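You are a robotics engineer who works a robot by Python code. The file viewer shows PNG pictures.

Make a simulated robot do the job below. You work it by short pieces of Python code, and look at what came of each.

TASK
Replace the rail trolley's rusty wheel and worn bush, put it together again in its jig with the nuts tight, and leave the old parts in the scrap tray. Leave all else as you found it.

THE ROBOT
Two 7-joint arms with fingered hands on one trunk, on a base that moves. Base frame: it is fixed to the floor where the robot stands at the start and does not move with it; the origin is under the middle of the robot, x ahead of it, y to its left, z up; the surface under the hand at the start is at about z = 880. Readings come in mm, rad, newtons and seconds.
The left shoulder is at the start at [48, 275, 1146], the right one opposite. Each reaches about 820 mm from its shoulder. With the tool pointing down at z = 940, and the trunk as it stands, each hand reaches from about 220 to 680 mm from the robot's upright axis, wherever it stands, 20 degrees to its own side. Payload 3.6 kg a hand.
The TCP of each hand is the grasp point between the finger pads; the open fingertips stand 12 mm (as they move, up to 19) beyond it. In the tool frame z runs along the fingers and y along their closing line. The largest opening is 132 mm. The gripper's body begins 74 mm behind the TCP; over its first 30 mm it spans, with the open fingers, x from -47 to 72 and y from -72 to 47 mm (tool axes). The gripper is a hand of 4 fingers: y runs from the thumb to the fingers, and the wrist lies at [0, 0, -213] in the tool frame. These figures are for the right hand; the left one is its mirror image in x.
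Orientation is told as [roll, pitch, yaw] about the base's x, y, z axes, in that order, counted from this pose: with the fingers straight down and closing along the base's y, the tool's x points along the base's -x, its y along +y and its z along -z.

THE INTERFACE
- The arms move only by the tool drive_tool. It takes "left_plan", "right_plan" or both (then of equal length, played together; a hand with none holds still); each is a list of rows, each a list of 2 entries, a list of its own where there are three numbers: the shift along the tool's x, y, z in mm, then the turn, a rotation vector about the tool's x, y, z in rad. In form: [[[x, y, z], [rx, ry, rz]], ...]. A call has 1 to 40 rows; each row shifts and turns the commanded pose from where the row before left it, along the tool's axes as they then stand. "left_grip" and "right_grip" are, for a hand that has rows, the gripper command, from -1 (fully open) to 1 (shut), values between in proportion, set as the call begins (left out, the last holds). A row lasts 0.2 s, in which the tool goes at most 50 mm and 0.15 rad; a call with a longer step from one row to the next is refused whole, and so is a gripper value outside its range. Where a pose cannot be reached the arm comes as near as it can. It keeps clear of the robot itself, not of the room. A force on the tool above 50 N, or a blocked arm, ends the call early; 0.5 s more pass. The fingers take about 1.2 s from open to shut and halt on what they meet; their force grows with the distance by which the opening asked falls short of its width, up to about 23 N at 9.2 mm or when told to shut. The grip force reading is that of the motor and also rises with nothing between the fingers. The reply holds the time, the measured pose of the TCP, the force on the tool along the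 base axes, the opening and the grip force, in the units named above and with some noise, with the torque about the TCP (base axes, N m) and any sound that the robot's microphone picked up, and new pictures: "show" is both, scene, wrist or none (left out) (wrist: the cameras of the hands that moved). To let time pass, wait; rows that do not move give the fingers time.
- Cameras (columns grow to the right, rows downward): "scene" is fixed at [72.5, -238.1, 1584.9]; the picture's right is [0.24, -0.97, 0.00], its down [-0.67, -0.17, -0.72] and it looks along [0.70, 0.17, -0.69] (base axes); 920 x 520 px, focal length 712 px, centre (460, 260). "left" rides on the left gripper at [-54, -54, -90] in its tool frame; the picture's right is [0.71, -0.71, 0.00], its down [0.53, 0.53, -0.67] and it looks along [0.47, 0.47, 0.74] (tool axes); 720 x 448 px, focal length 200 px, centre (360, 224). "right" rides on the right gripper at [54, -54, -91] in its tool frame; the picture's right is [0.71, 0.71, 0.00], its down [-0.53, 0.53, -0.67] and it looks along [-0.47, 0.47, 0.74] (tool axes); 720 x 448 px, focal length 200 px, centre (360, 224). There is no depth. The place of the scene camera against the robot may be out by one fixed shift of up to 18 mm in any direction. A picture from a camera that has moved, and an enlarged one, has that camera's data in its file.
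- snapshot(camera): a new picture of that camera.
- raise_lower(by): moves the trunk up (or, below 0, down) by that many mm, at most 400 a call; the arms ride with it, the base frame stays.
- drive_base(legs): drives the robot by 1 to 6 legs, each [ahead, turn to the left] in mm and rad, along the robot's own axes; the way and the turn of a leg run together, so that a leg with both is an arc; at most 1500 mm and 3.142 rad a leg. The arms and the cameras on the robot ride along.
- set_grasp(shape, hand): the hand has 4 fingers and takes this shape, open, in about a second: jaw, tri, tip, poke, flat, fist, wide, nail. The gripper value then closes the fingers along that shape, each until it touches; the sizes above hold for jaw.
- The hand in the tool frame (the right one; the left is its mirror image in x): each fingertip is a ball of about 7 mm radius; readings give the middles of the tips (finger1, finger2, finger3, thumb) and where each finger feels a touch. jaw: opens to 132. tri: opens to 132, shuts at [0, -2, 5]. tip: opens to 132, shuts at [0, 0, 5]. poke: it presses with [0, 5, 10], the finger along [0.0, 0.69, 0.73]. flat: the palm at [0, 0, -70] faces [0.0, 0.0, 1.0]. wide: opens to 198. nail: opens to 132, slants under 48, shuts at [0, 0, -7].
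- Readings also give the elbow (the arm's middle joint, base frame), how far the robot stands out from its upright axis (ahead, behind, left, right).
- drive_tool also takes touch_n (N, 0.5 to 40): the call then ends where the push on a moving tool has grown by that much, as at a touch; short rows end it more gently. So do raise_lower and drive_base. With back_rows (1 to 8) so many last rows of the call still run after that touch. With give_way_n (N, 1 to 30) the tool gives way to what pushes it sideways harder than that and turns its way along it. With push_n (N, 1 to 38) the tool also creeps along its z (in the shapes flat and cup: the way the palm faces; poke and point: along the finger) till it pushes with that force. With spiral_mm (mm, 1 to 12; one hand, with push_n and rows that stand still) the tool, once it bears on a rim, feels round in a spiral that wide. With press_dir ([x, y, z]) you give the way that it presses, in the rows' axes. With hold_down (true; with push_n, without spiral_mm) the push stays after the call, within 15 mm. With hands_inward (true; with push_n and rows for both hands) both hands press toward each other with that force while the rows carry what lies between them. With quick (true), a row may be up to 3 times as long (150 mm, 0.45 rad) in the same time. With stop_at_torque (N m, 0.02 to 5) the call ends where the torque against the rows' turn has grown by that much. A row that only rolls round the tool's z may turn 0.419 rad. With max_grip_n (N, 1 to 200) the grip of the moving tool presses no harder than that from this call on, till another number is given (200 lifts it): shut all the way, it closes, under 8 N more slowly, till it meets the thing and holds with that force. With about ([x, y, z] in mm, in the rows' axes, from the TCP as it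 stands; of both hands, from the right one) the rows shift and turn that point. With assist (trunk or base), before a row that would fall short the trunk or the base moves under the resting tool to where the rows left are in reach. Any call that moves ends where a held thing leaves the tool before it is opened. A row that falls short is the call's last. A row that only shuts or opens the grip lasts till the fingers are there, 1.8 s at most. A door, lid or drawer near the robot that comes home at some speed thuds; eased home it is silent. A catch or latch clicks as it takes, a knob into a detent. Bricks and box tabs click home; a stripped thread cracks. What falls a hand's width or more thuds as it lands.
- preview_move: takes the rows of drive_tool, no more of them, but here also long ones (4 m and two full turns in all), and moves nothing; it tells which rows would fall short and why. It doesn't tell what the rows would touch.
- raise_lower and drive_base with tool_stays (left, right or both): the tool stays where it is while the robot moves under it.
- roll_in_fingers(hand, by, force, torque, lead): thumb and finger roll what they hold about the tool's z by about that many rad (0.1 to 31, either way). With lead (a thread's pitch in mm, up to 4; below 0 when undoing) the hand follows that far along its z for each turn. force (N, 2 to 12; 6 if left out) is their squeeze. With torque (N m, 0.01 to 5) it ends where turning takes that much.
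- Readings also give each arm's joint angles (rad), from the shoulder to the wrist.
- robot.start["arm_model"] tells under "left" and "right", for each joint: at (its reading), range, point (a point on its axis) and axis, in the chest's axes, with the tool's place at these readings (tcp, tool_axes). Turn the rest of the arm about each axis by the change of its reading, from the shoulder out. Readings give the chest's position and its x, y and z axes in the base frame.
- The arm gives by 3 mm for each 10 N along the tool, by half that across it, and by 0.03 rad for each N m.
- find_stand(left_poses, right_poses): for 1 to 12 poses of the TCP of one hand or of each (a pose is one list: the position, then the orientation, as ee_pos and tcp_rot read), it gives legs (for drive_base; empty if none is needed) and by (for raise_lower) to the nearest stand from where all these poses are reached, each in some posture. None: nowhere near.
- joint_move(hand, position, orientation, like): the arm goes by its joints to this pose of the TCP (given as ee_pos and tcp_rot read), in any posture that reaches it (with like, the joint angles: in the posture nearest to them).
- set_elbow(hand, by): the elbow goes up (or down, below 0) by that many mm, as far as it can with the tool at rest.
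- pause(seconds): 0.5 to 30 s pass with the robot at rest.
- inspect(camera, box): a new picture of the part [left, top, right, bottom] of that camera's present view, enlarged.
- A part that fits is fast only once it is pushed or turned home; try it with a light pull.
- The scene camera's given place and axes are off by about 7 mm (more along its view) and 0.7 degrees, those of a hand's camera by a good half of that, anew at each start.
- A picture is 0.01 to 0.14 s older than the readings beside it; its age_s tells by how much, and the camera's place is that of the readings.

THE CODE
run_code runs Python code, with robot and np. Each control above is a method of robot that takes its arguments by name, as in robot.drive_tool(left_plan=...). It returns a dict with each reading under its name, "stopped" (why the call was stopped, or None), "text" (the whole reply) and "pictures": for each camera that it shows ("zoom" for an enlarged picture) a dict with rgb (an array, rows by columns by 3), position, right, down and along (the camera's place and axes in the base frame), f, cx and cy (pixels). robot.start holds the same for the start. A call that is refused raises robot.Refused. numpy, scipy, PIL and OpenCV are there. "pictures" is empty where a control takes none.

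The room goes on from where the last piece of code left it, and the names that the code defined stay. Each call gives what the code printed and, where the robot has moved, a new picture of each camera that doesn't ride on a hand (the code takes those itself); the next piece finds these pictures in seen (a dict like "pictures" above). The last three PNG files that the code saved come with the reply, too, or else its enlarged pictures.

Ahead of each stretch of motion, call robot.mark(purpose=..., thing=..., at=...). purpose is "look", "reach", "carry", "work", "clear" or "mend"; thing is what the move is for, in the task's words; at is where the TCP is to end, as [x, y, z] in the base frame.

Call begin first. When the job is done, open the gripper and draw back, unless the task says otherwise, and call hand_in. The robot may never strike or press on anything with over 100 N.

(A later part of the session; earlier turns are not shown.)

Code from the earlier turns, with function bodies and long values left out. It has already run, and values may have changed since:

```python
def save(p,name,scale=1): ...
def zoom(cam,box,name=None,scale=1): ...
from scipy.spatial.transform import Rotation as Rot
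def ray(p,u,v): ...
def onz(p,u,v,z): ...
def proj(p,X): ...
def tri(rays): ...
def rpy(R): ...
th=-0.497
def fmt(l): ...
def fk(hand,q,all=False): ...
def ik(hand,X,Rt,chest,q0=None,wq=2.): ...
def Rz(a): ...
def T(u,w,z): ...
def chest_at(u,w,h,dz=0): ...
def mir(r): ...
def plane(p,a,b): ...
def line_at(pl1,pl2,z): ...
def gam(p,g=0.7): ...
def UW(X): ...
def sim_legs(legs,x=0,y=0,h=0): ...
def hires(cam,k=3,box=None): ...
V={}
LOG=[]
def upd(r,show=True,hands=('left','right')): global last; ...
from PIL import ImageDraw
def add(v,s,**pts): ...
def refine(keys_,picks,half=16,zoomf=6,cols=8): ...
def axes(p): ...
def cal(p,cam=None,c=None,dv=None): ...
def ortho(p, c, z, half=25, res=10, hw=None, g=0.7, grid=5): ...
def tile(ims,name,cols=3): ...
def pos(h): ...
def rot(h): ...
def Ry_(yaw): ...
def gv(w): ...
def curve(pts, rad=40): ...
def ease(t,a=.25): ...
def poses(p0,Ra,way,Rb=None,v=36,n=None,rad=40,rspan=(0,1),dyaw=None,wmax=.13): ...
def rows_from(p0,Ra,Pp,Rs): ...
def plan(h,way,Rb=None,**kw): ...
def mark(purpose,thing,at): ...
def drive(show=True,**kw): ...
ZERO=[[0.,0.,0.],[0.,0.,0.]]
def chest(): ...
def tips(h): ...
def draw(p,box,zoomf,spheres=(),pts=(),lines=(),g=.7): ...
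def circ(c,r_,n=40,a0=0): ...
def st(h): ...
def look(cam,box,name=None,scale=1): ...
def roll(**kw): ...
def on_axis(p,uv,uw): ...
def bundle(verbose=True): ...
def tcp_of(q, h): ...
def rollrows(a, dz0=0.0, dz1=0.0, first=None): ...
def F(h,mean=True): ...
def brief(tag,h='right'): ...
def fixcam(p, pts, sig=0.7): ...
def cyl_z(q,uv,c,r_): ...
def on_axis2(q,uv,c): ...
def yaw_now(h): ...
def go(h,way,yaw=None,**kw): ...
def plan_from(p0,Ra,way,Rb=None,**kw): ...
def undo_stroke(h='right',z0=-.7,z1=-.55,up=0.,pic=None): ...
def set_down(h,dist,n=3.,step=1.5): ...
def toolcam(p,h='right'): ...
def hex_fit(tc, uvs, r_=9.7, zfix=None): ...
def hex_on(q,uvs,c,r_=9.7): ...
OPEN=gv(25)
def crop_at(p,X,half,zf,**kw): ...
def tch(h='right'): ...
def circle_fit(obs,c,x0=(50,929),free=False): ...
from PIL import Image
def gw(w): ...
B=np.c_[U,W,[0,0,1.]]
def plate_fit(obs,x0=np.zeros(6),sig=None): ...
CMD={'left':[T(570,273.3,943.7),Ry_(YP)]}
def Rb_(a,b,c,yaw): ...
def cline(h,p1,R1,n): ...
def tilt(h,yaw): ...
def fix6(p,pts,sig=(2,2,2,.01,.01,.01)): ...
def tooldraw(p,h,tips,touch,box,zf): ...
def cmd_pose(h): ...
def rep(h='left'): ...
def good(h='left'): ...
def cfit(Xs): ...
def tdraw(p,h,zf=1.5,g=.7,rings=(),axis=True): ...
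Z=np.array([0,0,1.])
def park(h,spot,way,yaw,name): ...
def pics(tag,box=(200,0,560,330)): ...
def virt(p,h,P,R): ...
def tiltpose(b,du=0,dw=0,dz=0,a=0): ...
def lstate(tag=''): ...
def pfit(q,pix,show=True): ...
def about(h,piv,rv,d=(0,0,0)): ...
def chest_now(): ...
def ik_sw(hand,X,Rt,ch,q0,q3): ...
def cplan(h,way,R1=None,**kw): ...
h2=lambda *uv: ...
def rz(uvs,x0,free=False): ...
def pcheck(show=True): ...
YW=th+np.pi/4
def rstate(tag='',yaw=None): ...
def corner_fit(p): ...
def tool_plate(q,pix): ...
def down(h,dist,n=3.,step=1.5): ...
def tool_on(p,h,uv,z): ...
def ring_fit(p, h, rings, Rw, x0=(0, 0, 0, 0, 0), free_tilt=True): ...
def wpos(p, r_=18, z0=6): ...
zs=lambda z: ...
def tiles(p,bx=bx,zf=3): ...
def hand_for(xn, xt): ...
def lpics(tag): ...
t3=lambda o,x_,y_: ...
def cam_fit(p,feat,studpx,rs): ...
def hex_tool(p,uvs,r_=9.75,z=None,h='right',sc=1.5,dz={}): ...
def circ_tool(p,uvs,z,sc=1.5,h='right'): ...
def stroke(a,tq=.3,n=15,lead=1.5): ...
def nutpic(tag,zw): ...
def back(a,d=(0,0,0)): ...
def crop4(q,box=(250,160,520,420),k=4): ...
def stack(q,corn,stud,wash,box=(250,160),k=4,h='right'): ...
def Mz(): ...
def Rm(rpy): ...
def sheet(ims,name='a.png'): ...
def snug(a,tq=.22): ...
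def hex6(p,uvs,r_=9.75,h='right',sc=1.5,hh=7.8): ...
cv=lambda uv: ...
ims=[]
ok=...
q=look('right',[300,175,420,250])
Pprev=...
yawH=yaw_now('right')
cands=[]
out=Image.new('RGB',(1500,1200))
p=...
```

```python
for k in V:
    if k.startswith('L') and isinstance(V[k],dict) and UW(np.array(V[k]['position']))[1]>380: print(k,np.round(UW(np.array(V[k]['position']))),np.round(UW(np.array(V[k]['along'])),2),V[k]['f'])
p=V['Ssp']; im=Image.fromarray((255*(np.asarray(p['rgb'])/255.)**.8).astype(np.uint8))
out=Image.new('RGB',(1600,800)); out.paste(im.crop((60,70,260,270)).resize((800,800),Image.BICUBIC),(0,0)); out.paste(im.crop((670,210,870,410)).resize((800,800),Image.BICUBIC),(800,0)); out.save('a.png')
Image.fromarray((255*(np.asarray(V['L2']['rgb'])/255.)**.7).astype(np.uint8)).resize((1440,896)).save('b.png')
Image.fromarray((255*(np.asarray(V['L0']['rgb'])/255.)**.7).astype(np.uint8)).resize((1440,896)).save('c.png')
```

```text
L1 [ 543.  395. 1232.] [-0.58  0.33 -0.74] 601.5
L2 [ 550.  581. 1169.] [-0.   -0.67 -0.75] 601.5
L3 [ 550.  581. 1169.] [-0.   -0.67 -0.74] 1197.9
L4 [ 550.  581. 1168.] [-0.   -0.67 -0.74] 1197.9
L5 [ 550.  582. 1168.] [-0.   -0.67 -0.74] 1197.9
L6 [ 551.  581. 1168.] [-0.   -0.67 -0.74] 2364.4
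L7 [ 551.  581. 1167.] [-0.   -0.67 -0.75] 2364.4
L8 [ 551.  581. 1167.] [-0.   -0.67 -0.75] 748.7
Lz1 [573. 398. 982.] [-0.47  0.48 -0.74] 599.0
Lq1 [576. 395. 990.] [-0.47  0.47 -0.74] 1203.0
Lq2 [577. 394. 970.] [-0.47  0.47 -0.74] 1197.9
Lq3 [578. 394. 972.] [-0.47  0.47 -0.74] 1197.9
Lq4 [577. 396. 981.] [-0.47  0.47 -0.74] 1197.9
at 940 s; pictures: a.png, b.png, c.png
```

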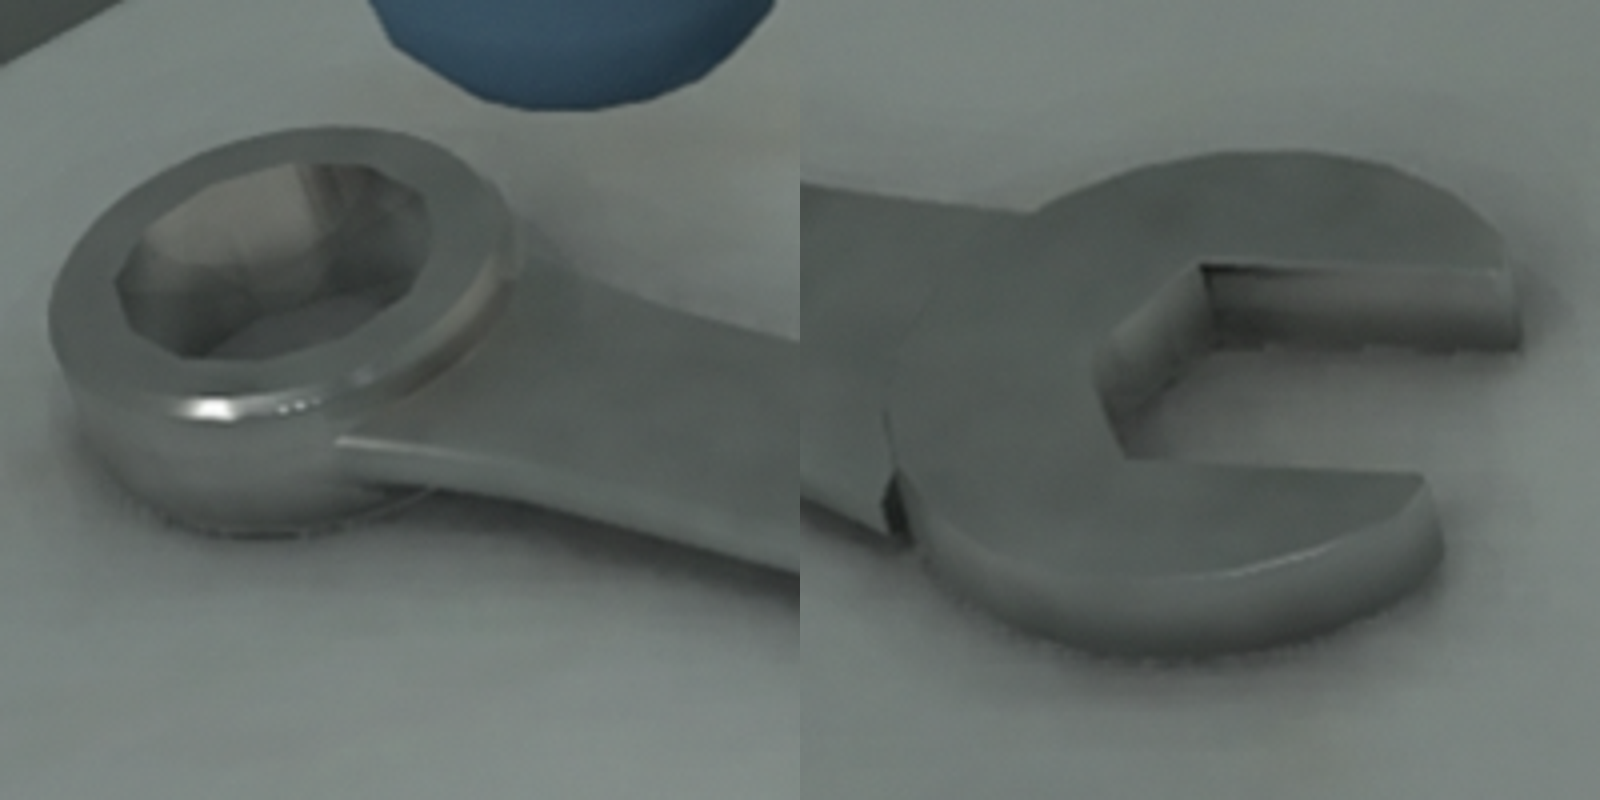

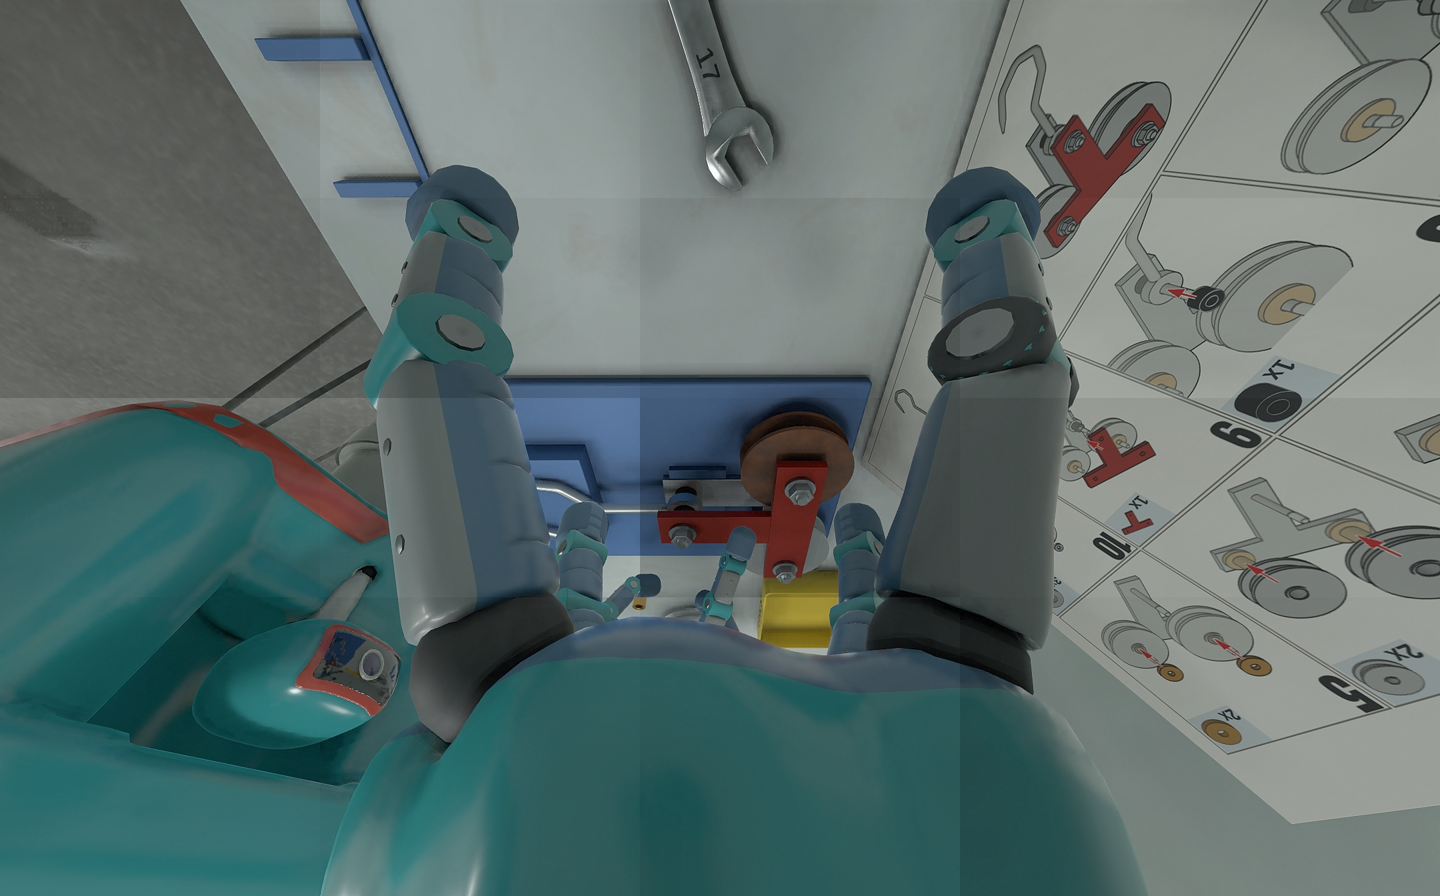

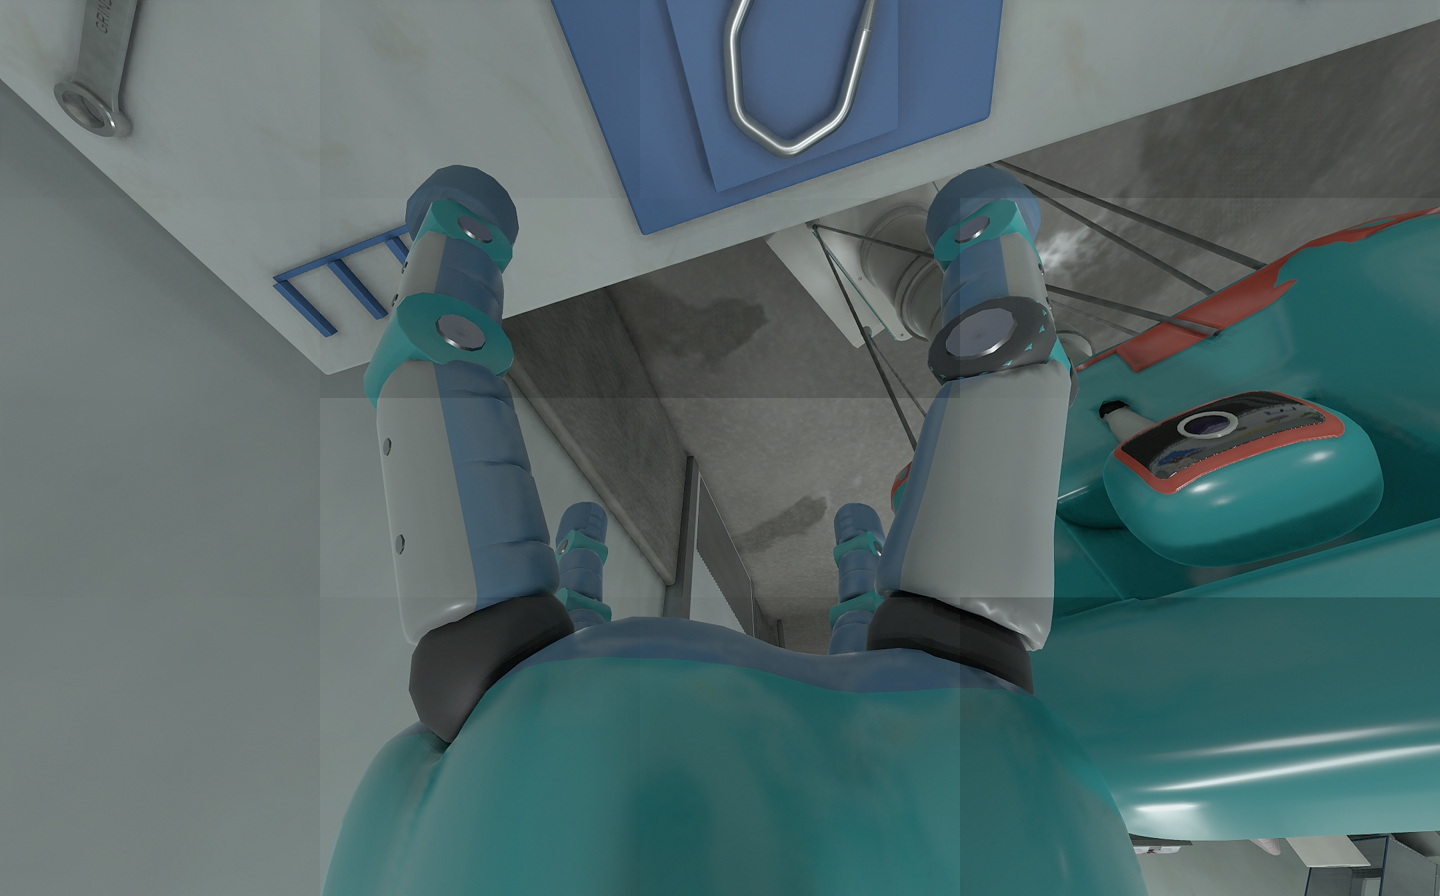

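```python
for i,l in enumerate(LOG):
    for hh in ('left','right'):
        t=l.get(hh+'_touch')
        if t and l.get(hh+'_shape') in('nail','tip') and (t[0] or t[2]):
            print(i,l['time_s'],hh[0],l[hh+'_shape'],np.round(UW(np.array(l[hh+'_ee_pos'])),1),'F',np.round(UW(np.array(l[hh+'_force'])),1),'M',l[hh+'_moment'],'w',l[hh+'_grip_width'],'gf',l[hh+'_finger_force'],l[hh+'_fingertips'][0],l[hh+'_fingertips'][2],t)
print()
for i in range(127,262):
    l=LOG[i]; hh='left'; t=l.get('left_touch')
    if t and any(t): print(i,l['time_s'],l[hh+'_shape'],np.round(UW(np.array(l[hh+'_ee_pos']))),'Fz',l[hh+'_force'][2],'w',l[hh+'_grip_width'],'gf',l[hh+'_finger_force'],[np.round(x).astype(int).tolist() for x in l[hh+'_fingertips']],[x and np.round(x).astype(int).tolist() for x in t],(l['stopped'] or '')[28:60])
```

```text
, [68, 0, -22], [0, -20, -3]] 
210 579.8 wide [401. 366. 968.] Fz -6.1 w 61.7 gf 17.9 [[-72, 0, 0], [0, 6, -2], [63, 0, 1], [0, -23, 1]] [[-73, 0, -4], [0, 18, -10], [68, 0, -21], [0, -22, -3]] 
211 582.1 wide [401. 366. 968.] Fz -6.0 w 61.7 gf 19.2 [[-72, 0, 0], [0, 6, -2], [63, 0, 1], [0, -23, 1]] [[-73, 0, -4], [0, 18, -10], [68, 1, -21], [0, -21, -4]] 
212 584.5 wide [401. 366. 968.] Fz -6.3 w 61.3 gf 19.3 [[-72, 0, 0], [0, 6, -2], [63, 0, 1], [0, -23, 1]] [[-73, 0, -4], [0, 18, -10], [67, 0, -21], [0, -21, -4]] 
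213 587.4 wide [401. 366. 968.] Fz -7.4 w 61.7 gf 18.8 [[-72, 0, 0], [0, 6, -2], [63, 0, 1], [0, -23, 1]] [[-72, 0, -4], [0, 18, -11], [68, 0, -21], [-1, -21, -3]] 
214 591.3 wide [401. 365. 968.] Fz -7.0 w 62.2 gf 18.9 [[-72, 0, 0], [0, 8, -2], [63, 0, 1], [0, -23, 1]] [[-73, 0, -4], [0, 18, -11], [68, 0, -22], [0, -21, -2]] 
215 593.7 wide [401. 365. 968.] Fz -6.1 w 62.2 gf 19.1 [[-72, 0, 0], [0, 8, -2], [63, 0, 1], [0, -23, 1]] [[-73, 0, -4], [0, 19, -11], [68, 1, -21], [0, -22, -3]] ): the force on the tool changed
216 597.1 wide [400. 365. 968.] Fz -6.5 w 61.7 gf 19.0 [[-72, 0, 0], [0, 8, -2], [63, 0, 1], [0, -23, 1]] [[-73, 0, -4], [1, 18, -10], [68, 0, -21], [0, -20, -3]] 
217 600.4 wide [400. 365. 968.] Fz -6.5 w 61.4 gf 18.9 [[-72, 0, 0], [0, 8, -2], [63, 0, 1], [0, -23, 1]] [[-73, 1, -4], [0, 18, -10], [69, 0, -21], [0, -21, -3]] 
218 601.7 wide [400. 366. 968.] Fz -6.9 w 61.7 gf 18.6 [[-72, 0, 0], [0, 8, -2], [64, 0, 0], [0, -23, 1]] [[-72, 0, -4], [0, 19, -10], [68, 0, -21], [0, -21, -3]] 
219 603.2 wide [400. 365. 968.] Fz -6.2 w 61.5 gf 18.8 [[-72, 0, 0], [0, 8, -2], [64, 0, 0], [0, -23, 1]] [[-72, 1, -4], [0, 19, -10], [68, -1, -21], [0, -22, -4]] 
220 604.8 wide [400. 365. 968.] Fz -6.8 w 61.1 gf 18.7 [[-72, 0, 0], [0, 8, -2], [62, 1, 1], [0, -23, 1]] [[-72, 0, -5], [0, 19, -10], [68, 0, -21], [0, -21, -2]] 
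221 608.5 wide [400. 365. 968.] Fz -7.1 w 61.5 gf 18.7 [[-72, 0, 0], [0, 6, -2], [64, 0, 1], [0, -23, 1]] [[-72, 0, -4], [0, 19, -9], [69, 0, -21], [0, -21, -3]] 
222 610.2 wide [400. 365. 968.] Fz -6.4 w 61.4 gf 18.8 [[-72, 0, 0], [0, 6, -2], [64, 0, 1], [0, -23, 1]] [[-72, 0, -4], [0, 18, -10], [69, 0, -20], [0, -21, -3]] 
223 612.5 wide [400. 365. 968.] Fz -6.9 w 61.3 gf 18.2 [[-72, 0, 0], [0, 6, -2], [64, 0, 1], [0, -23, 1]] [[-72, -1, -4], [0, 20, -10], [69, 0, -21], [0, -21, -3]] 
224 615.1 wide [400. 365. 968.] Fz -6.1 w 61.5 gf 19.0 [[-72, 0, 0], [0, 6, -2], [64, 0, 1], [0, -23, 1]] [[-72, 0, -3], [0, 19, -10], [69, 0, -20], [0, -21, -3]] 
225 616.4 wide [400. 365. 968.] Fz -6.2 w 61.5 gf 18.8 [[-72, 0, 0], [0, 6, -2], [64, 0, 1], [0, -23, 1]] [[-71, 0, -4], [0, 18, -10], [68, 0, -21], [-1, -20, -3]] 
226 617.9 wide [400. 365. 968.] Fz -6.8 w 61.5 gf 18.9 [[-72, 0, 0], [0, 6, -2], [64, 0, 1], [0, -23, 1]] [[-72, -1, -5], [0, 20, -10], [70, 0, -22], [0, -21, -4]] 
227 621.8 wide [400. 365. 968.] Fz -6.9 w 61.1 gf 18.8 [[-72, 0, 0], [0, 6, -2], [64, 0, 1], [0, -23, 1]] [[-72, 0, -4], [0, 19, -10], [68, 0, -22], [0, -21, -3]] 
228 626.1 wide [399. 366. 968.] Fz -6.9 w 61.0 gf 19.3 [[-72, 0, 0], [0, 6, -2], [64, 0, 1], [0, -23, 1]] [[-72, 0, -4], [0, 18, -10], [68, 0, -22], [0, -22, -3]] 
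229 633.0 wide [399. 366. 967.] Fz -6.8 w 61.7 gf 18.6 [[-72, 0, 0], [0, 6, -2], [63, 0, 1], [0, -23, 1]] [[-72, 0, -5], [1, 19, -10], [68, -1, -22], [0, -21, -3]] 
230 634.2 wide [399. 366. 967.] Fz -5.5 w 61.4 gf 18.9 [[-72, 0, 0], [0, 6, -3], [63, 0, 1], [0, -23, 1]] [[-72, 1, -4], [0, 19, -10], [68, 0, -22], [0, -21, -2]] 
231 635.7 wide [399. 366. 967.] Fz -7.2 w 61.1 gf 18.6 [[-72, 0, 0], [0, 7, -1], [63, 0, 1], [0, -23, 1]] [[-73, 0, -4], [0, 19, -10], [68, 0, -22], [0, -21, -2]] 
232 637.5 wide [398. 365. 967.] Fz -6.2 w 61.0 gf 19.2 [[-72, 0, 0], [0, 7, -1], [63, 0, 1], [0, -23, 1]] [[-72, -1, -4], [0, 19, -10], [68, 0, -22], [0, -22, -2]] 
233 642.8 wide [398. 365. 968.] Fz -6.7 w 61.0 gf 19.3 [[-72, 0, 0], [0, 6, -2], [63, 0, 1], [0, -23, 1]] [[-72, 1, -4], [0, 20, -10], [68, 0, -22], [-1, -21, -1]] 
234 644.7 wide [398. 365. 968.] Fz -6.4 w 61.0 gf 19.5 [[-72, 0, 0], [1, 7, -2], [63, 0, 1], [0, -23, 1]] [[-72, 0, -4], [0, 19, -10], [68, -1, -22], [0, -20, -3]] ): the force on the tool changed
235 648.0 wide [398. 365. 968.] Fz -6.6 w 61.0 gf 19.5 [[-72, 0, 0], [1, 7, -2], [63, 0, 1], [0, -23, 1]] [[-72, 0, -4], [0, 20, -11], [68, 0, -22], [0, -21, -2]] 
236 651.2 wide [398. 365. 968.] Fz -6.1 w 61.1 gf 18.7 [[-72, 0, 0], [0, 5, -2], [63, 0, 1], [0, -23, 1]] [[-73, 0, -5], [-1, 19, -10], [68, 0, -23], [0, -22, -2]] 
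237 654.9 wide [398. 365. 968.] Fz -7.0 w 61.8 gf 18.6 [[-72, 0, 0], [0, 7, -2], [63, 0, 1], [0, -23, 1]] [[-73, 0, -4], [-1, 19, -10], [68, -1, -22], [0, -21, -3]] 
238 656.0 wide [398. 365. 968.] Fz -6.3 w 61.2 gf 19.1 [[-72, 0, 0], [0, 7, -2], [63, 0, 1], [0, -23, 1]] [[-73, 1, -3], [0, 18, -10], [68, 0, -22], [-1, -21, -3]] 
239 657.1 wide [398. 365. 968.] Fz -7.1 w 61.4 gf 19.2 [[-72, 0, 0], [0, 6, -2], [63, 0, 1], [0, -23, 1]] [[-73, 0, -4], [0, 19, -10], [68, 0, -22], [0, -22, -3]] ): the force on the tool changed
240 658.2 wide [398. 366. 967.] Fz -7.4 w 61.4 gf 19.3 [[-72, 0, 0], [0, 6, -2], [63, 0, 1], [0, -23, 1]] [[-74, 0, -4], [0, 19, -10], [68, 0, -22], [0, -21, -3]] 
241 659.1 wide [399. 366. 967.] Fz -6.4 w 61.1 gf 19.0 [[-72, 0, 0], [0, 7, -2], [63, 0, 1], [0, -23, 1]] [[-73, 1, -4], [0, 19, -10], [68, 0, -22], [0, -21, -3]] 
242 660.2 wide [399. 366. 967.] Fz -6.8 w 61.1 gf 19.3 [[-72, 0, 0], [0, 6, -2], [63, 0, 1], [0, -23, 1]] [[-72, 0, -4], [1, 19, -10], [68, 0, -22], [0, -21, -3]] 
243 661.5 wide [399. 366. 967.] Fz -6.4 w 90.2 gf 18.5 [[-72, 0, 0], [0, 7, -3], [63, 0, 1], [0, -23, 1]] [[-71, 0, -4], [0, 19, -10], [69, 0, -22], [0, -21, -2]] 
244 662.6 wide [399. 366. 968.] Fz -6.4 w 90.6 gf 19.3 [[-72, 0, 0], [0, 7, -3], [63, 0, 1], [0, -23, 1]] [[-73, 0, -4], [-1, 19, -10], [68, 0, -22], [0, -21, -4]] 
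245 663.5 wide [399. 366. 967.] Fz -7.0 w 61.1 gf 18.9 [[-72, 0, 0], [0, 7, -3], [63, 0, 1], [0, -23, 1]] [[-72, 0, -4], [0, 19, -10], [68, -1, -22], [0, -21, -2]] 
246 665.8 wide [399. 366. 967.] Fz -5.9 w 61.9 gf 19.0 [[-72, 0, 0], [0, 6, -2], [63, 0, 1], [0, -23, 1]] [[-73, 0, -4], [0, 19, -10], [67, 1, -22], [-1, -21, -2]] 
247 666.9 wide [399. 366. 967.] Fz -6.8 w 62.1 gf 18.9 [[-72, 0, 0], [0, 7, -2], [63, 0, 1], [0, -23, 1]] [[-72, 0, -4], [0, 19, -9], [68, 1, -22], [0, -21, -2]] 
248 668.0 wide [399. 366. 967.] Fz -6.5 w 61.6 gf 19.5 [[-72, 0, 0], [0, 7, -2], [63, 0, 1], [0, -23, 1]] [[-74, 0, -4], [0, 19, -10], [68, 1, -22], [0, -21, -2]] 
249 669.7 wide [399. 365. 967.] Fz -7.6 w 62.5 gf 18.8 [[-72, 0, 0], [0, 6, -3], [63, 0, 1], [0, -23, 1]] [[-73, 0, -4], [-1, 19, -10], [68, 0, -22], [0, -20, -2]] 
250 670.6 wide [399. 365. 968.] Fz -5.7 w 61.4 gf 18.9 [[-72, 0, 0], [0, 6, -2], [63, 0, 1], [0, -23, 1]] [[-73, 0, -4], [0, 18, -10], [68, 0, -23], [0, -19, -2]] 
251 674.1 wide [399. 366. 967.] Fz -6.4 w 61.5 gf 18.9 [[-72, 0, 0], [0, 6, -2], [63, 0, 1], [0, -23, 1]] [[-73, 0, -5], [0, 19, -10], [68, 0, -22], [0, -20, -2]] 
252 677.2 wide [399. 366. 967.] Fz -6.6 w 62.5 gf 18.6 [[-72, 0, 0], [0, 6, -3], [63, 0, 1], [0, -23, 1]] [[-74, 0, -4], [0, 19, -10], [69, 1, -22], [1, -20, -2]] 
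253 681.5 wide [399. 366. 967.] Fz -7.1 w 61.2 gf 19.1 [[-72, 0, 0], [0, 7, -3], [63, 0, 1], [0, -23, 1]] [[-74, 0, -4], [0, 19, -10], [68, 0, -22], [0, -20, -2]] 
254 686.0 wide [564. 273. 963.] Fz -7.2 w 61.8 gf 19.0 [[-72, 0, 0], [1, 7, -4], [63, 0, 1], [0, -23, 1]] [[-73, 0, -4], [0, 19, -12], [68, 0, -22], [0, -20, -2]] 
255 688.7 wide [564. 274. 944.] Fz -4.9 w 62.4 gf 19.2 [[-72, 0, 0], [0, 5, -2], [63, 0, 1], [0, -23, 1]] [[-72, 0, -4], [0, 19, -10], [68, 0, -22], [0, -20, -2]] 
256 690.6 wide [563. 274. 937.] Fz -3.4 w 61.6 gf 18.9 [[-72, 0, 0], [0, 5, -2], [63, 0, 1], [0, -23, 1]] [[-73, 1, -5], [0, 20, -10], [68, -1, -22], [-1, -20, -3]] 
257 696.9 wide [561. 273. 937.] Fz 2.6 w 92.5 gf 0.2 [[-75, 0, 0], [0, 41, 5], [61, 0, 2], [-1, -41, 5]] [[-75, 0, -5], None, [67, -1, -24], None]
at 940 s; pictures: none, as the robot has not moved
```

```python
for i,l in enumerate(LOG):
    for hh in ('left','right'):
        t=l.get(hh+'_touch')
        if t and l.get(hh+'_shape') in('nail','tip') and (t[0] or t[2]):
            print(i,l['time_s'],hh[0],l[hh+'_shape'],np.round(UW(np.array(l[hh+'_ee_pos'])),1),'F',np.round(UW(np.array(l[hh+'_force'])),1),'M',l[hh+'_moment'],'w',l[hh+'_grip_width'],'gf',l[hh+'_finger_force'],l[hh+'_fingertips'][0],l[hh+'_fingertips'][2],t)
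print()
for i in range(127,208):
    l=LOG[i]; hh='left'; t=l.get('left_touch')
    if t and any(t) and (l[hh+'_shape']!='wide'): print(i,l['time_s'],l[hh+'_shape'],np.round(UW(np.array(l[hh+'_ee_pos']))),'Fz',l[hh+'_force'][2],'w',l[hh+'_grip_width'],'gf',l[hh+'_finger_force'],[np.round(x).astype(int).tolist() for x in l[hh+'_fingertips']],[x and np.round(x).astype(int).tolist() for x in t],(l['stopped'] or '')[28:60])
```

```text
32 148.6 r nail [462.2 181.7 901.3] F [-0.2  0.4  2.8] M [-0.04, -0.04, 0.0] w 12.1 gf 6.5 [76.0, 0.1, 3.5] [-76.7, -0.4, 4.1] [[76.0, 0.1, 9.1], [-0.3, 7.8, -5.8], [-76.0, -0.1, 9.2], [-0.2, -8.4, -6.6]]
33 150.2 r nail [463.  182.2 899.9] F [ 0.6 -0.5  4.2] M [-0.04, -0.02, 0.01] w 12.1 gf 7.3 [76.0, 0.1, 3.5] [-76.6, 0.1, 2.5] [[76.1, 0.8, 9.0], [-0.1, 8.6, -5.9], [-76.8, 0.0, 8.1], [-0.1, -8.5, -7.3]]
34 152.5 r nail [462.6 182.1 899.9] F [ 0.5 -0.3  2.4] M [-0.03, -0.01, 0.02] w 13.2 gf 0.1 [77.3, 0.2, 2.8] [-76.1, 0.3, 2.9] [[76.9, -0.2, 8.1], [-0.2, 8.4, -5.8], [-76.1, 0.1, 8.4], [0.1, -9.0, -6.3]]
36 154.4 r nail [462.8 180.8 902.2] F [-1.1  0.5  1.6] M [-0.02, -0.02, 0.0] w 12.9 gf 0.1 [75.8, -0.4, 3.9] [-77.2, 0.1, 3.5] [[75.9, -0.8, 10.1], [0.3, 8.0, -5.7], [-76.9, 0.2, 8.9], [-0.2, -9.0, -6.4]]
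125 382.7 r nail [482.1 101.  889.6] F [ 0.3 -1.   1.1] M [0.03, 0.06, 0.01] w 9.5 gf 6.6 [85.0, -0.4, -0.3] [-75.5, -0.7, 4.0] [None, [-0.3, 7.9, -7.5], [-76.0, 0.2, 9.5], [0.0, -9.1, -8.7]]
249 669.7 r nail [680.9   0.5 908.3] F [-0.4 -0.7  3.9] M [0.36, -0.2, 0.0] w 30.2 gf 5.3 [83.5, -0.3, 0.1] [-93.3, -0.1, -7.5] [None, [-0.3, 16.2, -6.4], [-100.3, -0.3, -4.9], [0.0, -16.5, -6.8]]
263 714.9 l nail [523.  449.4 881.1] F [ 0.7 -0.8  3.1] M [0.04, 0.04, -0.03] w 18.9 gf 4.1 [-90.0, 0.5, -4.3] [89.3, -0.2, -3.1] [[-90.5, -0.7, 1.3], [0.9, 10.9, -2.1], [88.8, -0.1, 1.7], [-0.7, -11.6, -1.8]]

130 394.6 jaw [623. 283. 946.] Fz 2.5 w 50.0 gf 20.0 [[-48, 0, 5], [0, 49, 5], [18, 0, 6], [0, -26, 5]] [None, [-1, 45, 4], [18, 2, 5], None] 
163 463.6 nail [537. 288. 947.] Fz 2.0 w 20.4 gf 4.5 [[-80, 0, 2], [0, 15, -7], [84, 0, 0], [0, -17, -7]] [None, [2, 11, -3], None, [-2, -13, -2]] 
164 464.8 nail [538. 289. 974.] Fz 0.6 w 18.6 gf 5.1 [[-79, 0, 3], [0, 15, -7], [80, 0, 2], [0, -17, -7]] [None, [2, 12, -1], None, [-3, -13, -1]] 
169 476.2 tip [573. 273. 946.] Fz 2.1 w 31.6 gf 7.2 [[-90, 0, -4], [1, 24, 6], [89, 0, -4], [-1, -20, 5]] [None, [0, 22, 4], None, [0, -18, 5]] 
174 482.7 tip [575. 274. 948.] Fz 5.0 w 37.5 gf 5.4 [[-79, 1, 2], [-1, 21, 4], [76, 0, 4], [1, -23, 4]] [None, [0, 21, 3], None, [0, -19, 4]] 
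179 489.4 nail [573. 274. 943.] Fz 4.4 w 35.9 gf 7.6 [[-86, 0, -2], [0, 23, -8], [87, 0, -2], [0, -25, -7]] [None, [-1, 20, -2], None, [0, -20, -3]] 
180 490.4 nail [573. 275. 943.] Fz 4.2 w 35.9 gf 7.0 [[-84, 0, 1], [0, 23, -8], [76, 0, 4], [0, -25, -7]] [None, [-1, 20, -2], None, [0, -21, -2]] 
182 492.6 nail [574. 274. 941.] Fz 2.9 w 36.4 gf 2.9 [[-89, 0, -3], [0, 24, -9], [86, 0, -3], [0, -25, -7]] [None, None, None, [0, -20, -2]]
at 940 s; pictures: none, as the robot has not moved
```

```python
for i,l in enumerate(LOG[:272]):
    for hh in ('left','right'):
        if l.get(hh+'_shape') in('nail','tip') and (i<30 or 69<i<126 or 160<i<200) and (hh=='right')==(i<126):
            ft=l[hh+'_fingertips']
            print(i,l['time_s'],hh[0],l[hh+'_shape'],'w',l[hh+'_grip_width'],'gf',l[hh+'_finger_force'],np.round([ft[0][0],ft[0][2],ft[2][0],ft[2][2],ft[1][1],ft[1][2]]).astype(int).tolist(),''.join('x' if t else '-' for t in (l.get(hh+'_touch') or [])))
```

```text
1 6.5 r nail w 132.1 gf 0.0 [94, -7, -94, -8, 72, 4] 
2 11.6 r nail w 31.3 gf 0.1 [95, -8, -96, -8, 22, -8] 
3 12.9 r nail w 31.3 gf 0.0 [95, -8, -96, -8, 22, -8] 
4 15.7 r nail w 31.9 gf 0.0 [95, -8, -96, -8, 22, -8] -x--
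5 16.5 r nail w 31.7 gf 0.0 [95, -8, -96, -8, 22, -8] 
6 18.4 r nail w 15.6 gf 23.4 [81, 2, -81, 1, 16, -6] -x-x
7 19.9 r nail w 24.8 gf 0.1 [92, -7, -96, -10, 19, -7] 
8 21.2 r nail w 11.9 gf 23.1 [88, -2, -91, -5, 14, -8] -x-x
9 22.0 r nail w 11.7 gf 23.0 [81, 3, -81, 3, 14, -8] -x-x
10 22.7 r nail w 11.7 gf 23.2 [81, 3, -76, 3, 14, -8] -x-x
11 23.4 r nail w 11.7 gf 23.2 [81, 3, -75, 4, 14, -8] -x-x
12 24.0 r nail w 11.7 gf 23.2 [81, 3, -75, 4, 14, -8] -x-x
13 24.6 r nail w 11.7 gf 23.0 [81, 3, -75, 4, 14, -8] -x-x
14 25.3 r nail w 11.7 gf 22.8 [81, 3, -75, 4, 14, -8] -x-x
15 87.5 r nail w 20.6 gf 0.1 [92, -5, -96, -9, 18, -7] 
16 91.5 r nail w 24.6 gf 0.1 [96, -9, -96, -9, 19, -7] 
17 95.8 r nail w 11.8 gf 23.3 [76, 4, -75, 4, 13, -7] -x-x
18 100.1 r nail w 25.8 gf 0.1 [95, -8, -96, -9, 19, -7] 
19 104.0 r nail w 10.8 gf 22.4 [74, 4, -75, 4, 13, -7] -x-x
20 108.3 r nail w 24.9 gf 0.2 [93, -6, -93, -7, 19, -6] 
21 112.7 r nail w 12.6 gf 23.2 [81, 2, -83, 1, 13, -8] -x-x
22 117.0 r nail w 25.0 gf 0.1 [97, -11, -96, -9, 19, -7] 
23 120.9 r nail w 10.2 gf 23.0 [76, 4, -76, 4, 12, -6] -x-x
24 125.1 r nail w 24.7 gf 0.0 [93, -6, -92, -6, 19, -6] 
25 129.3 r nail w 9.9 gf 23.5 [76, 4, -75, 4, 12, -6] -x-x
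26 133.7 r nail w 23.9 gf 0.1 [96, -10, -96, -8, 19, -7] 
27 137.8 r nail w 12.0 gf 22.9 [75, 4, -77, 4, 12, -7] -x-x
28 139.0 r nail w 11.9 gf 23.2 [75, 4, -74, 4, 12, -7] -x-x
29 139.8 r nail w 11.9 gf 22.8 [75, 4, -74, 4, 12, -7] -x-x
70 258.5 r nail w 10.7 gf 22.3 [76, 4, -82, 0, 12, -6] -x-x
71 262.8 r nail w 25.4 gf 0.0 [96, -9, -92, -6, 20, -7] 
72 266.2 r nail w 1.0 gf 0.0 [96, -9, -95, -8, 6, -8] -x-x
73 269.1 r nail w 28.8 gf 0.1 [95, -8, -97, -9, 21, -8] 
74 269.5 r nail w 28.8 gf 0.1 [95, -8, -97, -9, 21, -8] 
75 274.0 r nail w 11.0 gf 23.4 [84, 0, -76, 4, 13, -6] -x-x
76 278.3 r nail w 26.1 gf 0.1 [96, -10, -96, -10, 20, -7] 
77 282.5 r nail w 12.4 gf 22.9 [76, 4, -75, 4, 13, -7] -x-x
78 286.9 r nail w 25.6 gf 0.0 [96, -9, -92, -7, 19, -7] 
79 290.7 r nail w 11.5 gf 23.4 [76, 3, -76, 4, 12, -7] -x-x
80 295.0 r nail w 24.0 gf 0.1 [96, -9, -95, -8, 20, -7] 
81 299.0 r nail w 12.6 gf 22.4 [76, 4, -75, 4, 14, -7] -x-x
82 300.2 r nail w 0.0 gf 9.4 [95, -8, -96, -7, 5, -7] 
83 303.8 r nail w 27.8 gf 0.1 [95, -8, -90, -4, 21, -6] 
88 311.1 r nail w 131.5 gf 0.2 [87, -2, -88, -3, 65, 8] 
89 315.1 r nail w 25.7 gf 0.1 [96, -10, -91, -5, 19, -7] 
90 316.0 r nail w 25.7 gf 0.0 [96, -10, -90, -4, 19, -7] 
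91 317.1 r nail w 13.3 gf 23.2 [94, -7, -94, -7, 13, -7] -x-x
92 320.3 r nail w 10.0 gf 22.6 [84, 0, -84, 0, 11, -8] -x-x
93 324.1 r nail w 30.5 gf 0.0 [92, -5, -96, -9, 22, -6] 
94 325.8 r nail w 14.1 gf 7.4 [87, -3, -88, -3, 13, -7] -x-x
95 327.0 r nail w 14.0 gf 8.0 [74, 4, -76, 3, 14, -6] -x-x
96 329.3 r nail w 30.3 gf 0.0 [93, -7, -96, -10, 22, -7] 
97 330.2 r tip w 128.6 gf 0.0 [94, -9, -96, -10, 70, 6] 
98 332.9 r tip w 28.0 gf 0.0 [96, -9, -91, -5, 21, 5] 
99 334.4 r tip w 13.0 gf 12.0 [89, -3, -90, -3, 12, 5] -x-x
100 335.7 r tip w 12.8 gf 11.8 [75, 3, -76, 4, 12, 4] -x-x
119 370.6 r nail w 129.1 gf 0.0 [89, -4, -90, -5, 72, 6] 
120 373.1 r nail w 28.1 gf 0.0 [96, -10, -96, -8, 18, -8] 
121 374.1 r nail w 27.5 gf 0.0 [92, -5, -95, -8, 20, -7] 
122 375.6 r nail w 14.3 gf 14.0 [84, 1, -86, -2, 12, -8] -x-x
123 376.9 r nail w 10.4 gf 14.2 [85, 0, -76, 4, 8, -10] -x-x
124 381.2 r nail w 9.5 gf 5.8 [85, 0, -76, 4, 9, -8] -x-x
125 382.7 r nail w 9.5 gf 6.6 [85, 0, -76, 4, 9, -8] -xxx
161 460.2 l nail w 35.2 gf 0.1 [-96, -10, 92, -5, 24, -6] 
162 461.3 l nail w 35.2 gf 0.1 [-96, -10, 93, -6, 24, -6] 
163 463.6 l nail w 20.4 gf 4.5 [-80, 2, 84, 0, 15, -7] -x-x
164 464.8 l nail w 18.6 gf 5.1 [-79, 3, 80, 2, 15, -7] -x-x
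165 468.9 l nail w 13.1 gf 5.6 [-90, -5, 90, -5, 10, -9] 
166 471.4 l nail w 12.2 gf 0.1 [-96, -9, 96, -10, 13, -8] 
167 472.3 l tip w 122.1 gf 0.0 [-96, -9, 96, -10, 70, 6] 
168 474.7 l tip w 51.5 gf 0.0 [-95, -8, 93, -6, 30, 5] 
169 476.2 l tip w 31.6 gf 7.2 [-90, -4, 89, -4, 24, 6] -x-x
170 477.4 l tip w 13.1 gf 18.2 [-79, 3, 80, 2, 3, -3] 
171 478.9 l tip w 56.1 gf 0.0 [-93, -6, 97, -8, 34, 4] 
172 480.4 l tip w 56.1 gf 0.1 [-93, -6, 97, -8, 34, 4] 
173 481.7 l tip w 37.6 gf 6.3 [-86, -2, 86, -2, 21, 4] 
174 482.7 l tip w 37.5 gf 5.4 [-79, 2, 76, 4, 21, 4] -x-x
175 484.2 l tip w 60.5 gf 0.0 [-95, -9, 97, -10, 36, 4] 
176 485.1 l nail w 126.4 gf 0.0 [-96, -9, 96, -9, 72, 6] 
177 486.8 l nail w 53.4 gf 0.0 [-96, -9, 96, -9, 30, -6] 
178 487.9 l nail w 47.6 gf 0.0 [-96, -9, 96, -9, 30, -6] 
179 489.4 l nail w 35.9 gf 7.6 [-86, -2, 87, -2, 23, -8] -x-x
180 490.4 l nail w 35.9 gf 7.0 [-84, 1, 76, 4, 23, -8] -x-x
181 491.7 l nail w 36.4 gf 2.9 [-86, -3, 84, -1, 24, -9] 
182 492.6 l nail w 36.4 gf 2.9 [-89, -3, 86, -3, 24, -9] ---x
183 494.5 l nail w 50.0 gf 0.1 [-96, -10, 95, -9, 31, -7]
at 940 s; pictures: none, as the robot has not moved
```

```python
for i in range(184,254):
    l=LOG[i]; t=l.get('right_touch')
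    if t and any(t) and l['right_force'][2]<-3: print(i,np.round(UW(np.array(l['right_ee_pos']))),l['right_force'][2],end=' | ')
print()
p=V['Ssp']; ps=cal(p)
ortho(p,(563,551),887.4,30,15,grid=5).save('a.png')
ortho(p,(486,717),892.6,30,15,grid=5).save('b.png')
s=hires('scene',2,(0,130,460,460)); V['s_left']=s
ortho(s,(480,580),880.7,220,2.2,hw=220,grid=20).save('c.png')
pv=robot.preview_move(left_plan=[ZERO]); print(pv['text'])
```

```text
212 [616. 333. 934.] -9.3 | 213 [616. 335. 994.] -9.5 | 214 [680.   1. 908.] -10.5 | 215 [680.   2. 902.] -7.7 | 232 [505. -53. 911.] -9.0 | 233 [615. 334. 957.] -10.6 | 234 [614. 334. 951.] -7.9 | 235 [615. 334. 922.] -6.2 | 
every row is in reach
left fingertips at the last pose, as now bent (base frame): [[672.0, 113.0, 1009.0], [597.0, 176.0, 1007.0], [503.0, 205.0, 1009.0], [578.0, 141.0, 1006.0]]
at 940 s; pictures: scene, a.png, b.png, c.png
```

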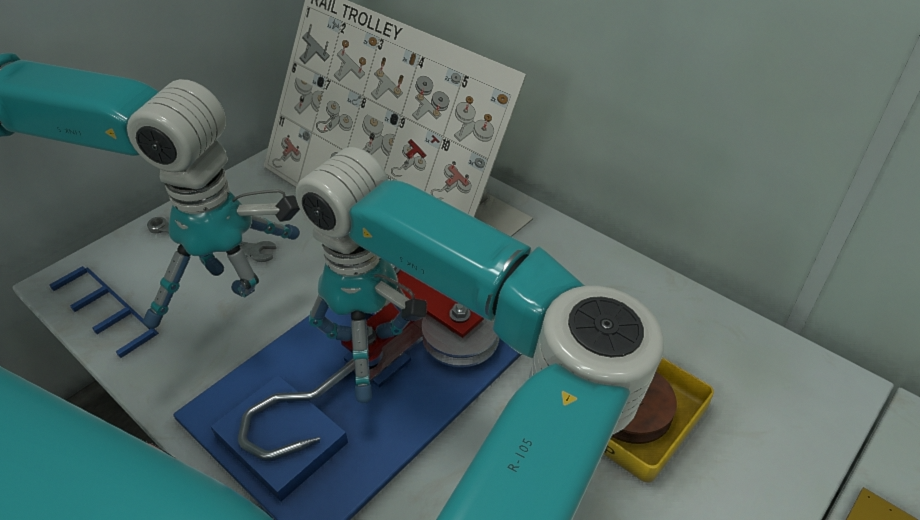

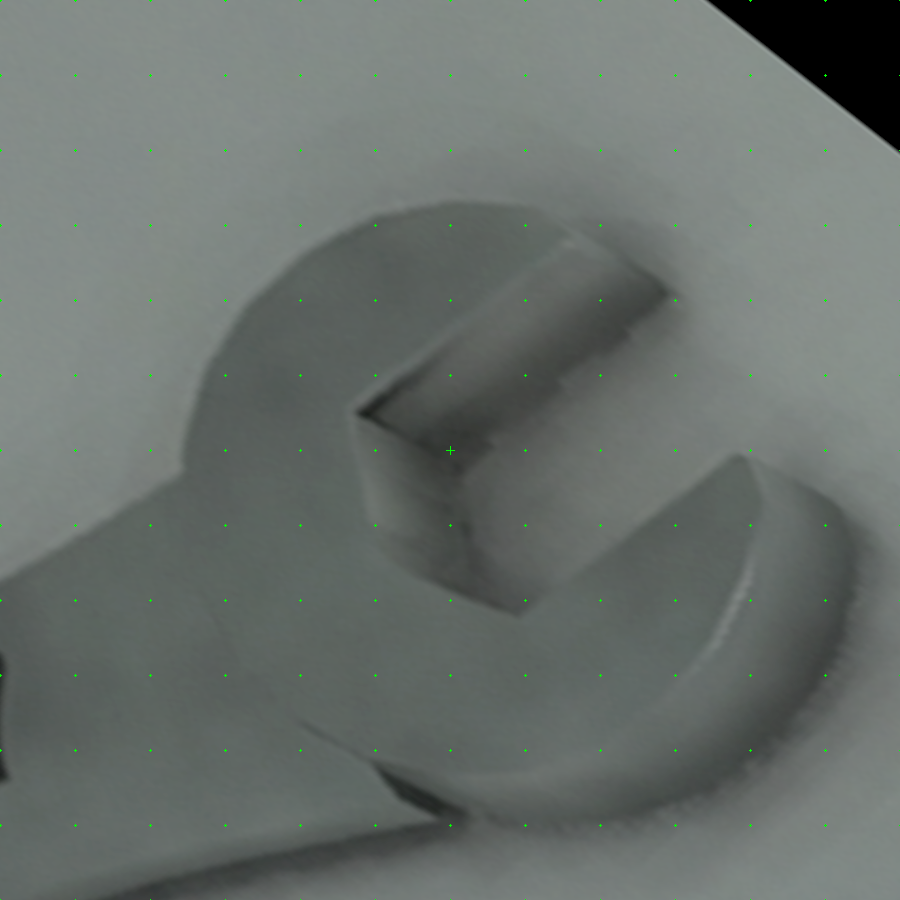

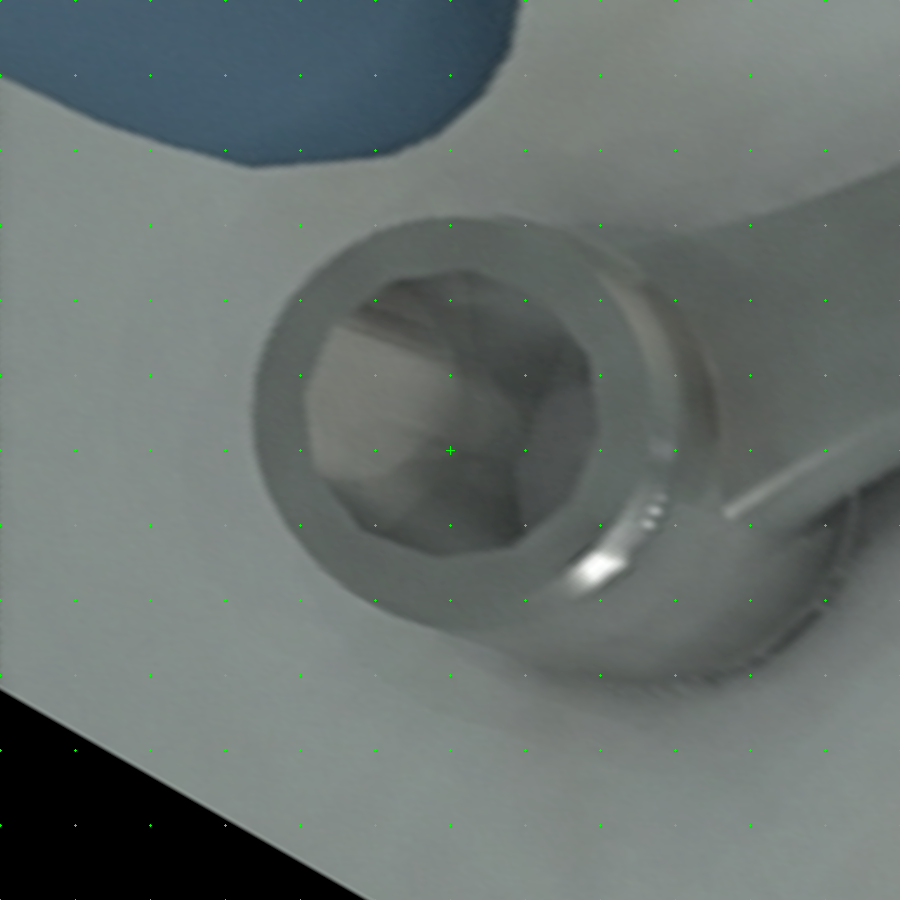

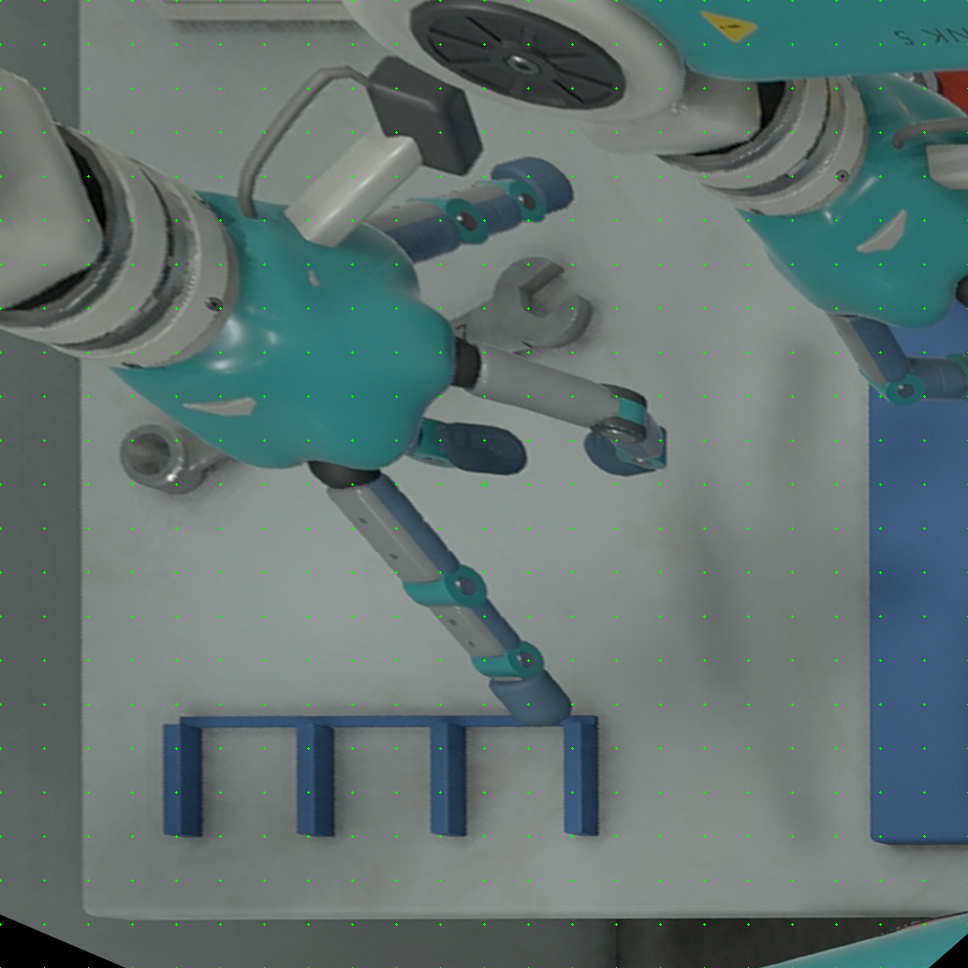

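```python
SPH=T(560.3,549.3,887.4); SPR=T(488.4,716.6,892.6)
YD=th-np.pi/4
mark('reach','spanner',SPH-Z*6)
n=16
P0,R0_=pos('right'),rot('right')
RP=Rot.from_rotvec(B@np.array([.2,0,0])).as_matrix()@Ry_(YW)
wayR=[P0+Z*60,T(480,-110,1070)]
rr=plan_from(P0,R0_,wayR,RP,n=n,rad=35,rspan=(.3,1)); CMD['right']=[wayR[-1],RP]
print('left cmd',UW(CMD['left'][0]),UW(pos('left')))
wayL=[T(545,535,950),SPH+Z*25,SPH+Z*7]
rl=plan_from(CMD['left'][0],CMD['left'][1],wayL,Ry_(YD),n=n,rad=20,rspan=(0,.8))
print(max(np.linalg.norm(r[0]) for r in rr),max(np.linalg.norm(r[1]) for r in rl),max(np.linalg.norm(r[0]) for r in rl), UW(RP[:,2]))
print(robot.preview_move(left_plan=rl,right_plan=rr)['text'])
```

```text
left cmd [ 440.  420. 1000.] [ 440.73   419.032 1001.3  ]
36.556702661433945 0.08181230868723423 18.514853189565102 [-0.     0.199 -0.98 ]
every row is in reach
left fingertips at the last pose, as now bent (base frame): [[782.0, 123.0, 903.0], [774.0, 221.0, 901.0], [727.0, 307.0, 903.0], [735.0, 209.0, 900.0]]
right fingertips at the last pose, as now bent (base frame): [[284.0, -350.0, 1062.0], [364.0, -307.0, 1079.0], [461.0, -300.0, 1093.0], [375.0, -344.0, 1075.0]]
at 940 s; pictures: scene
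```

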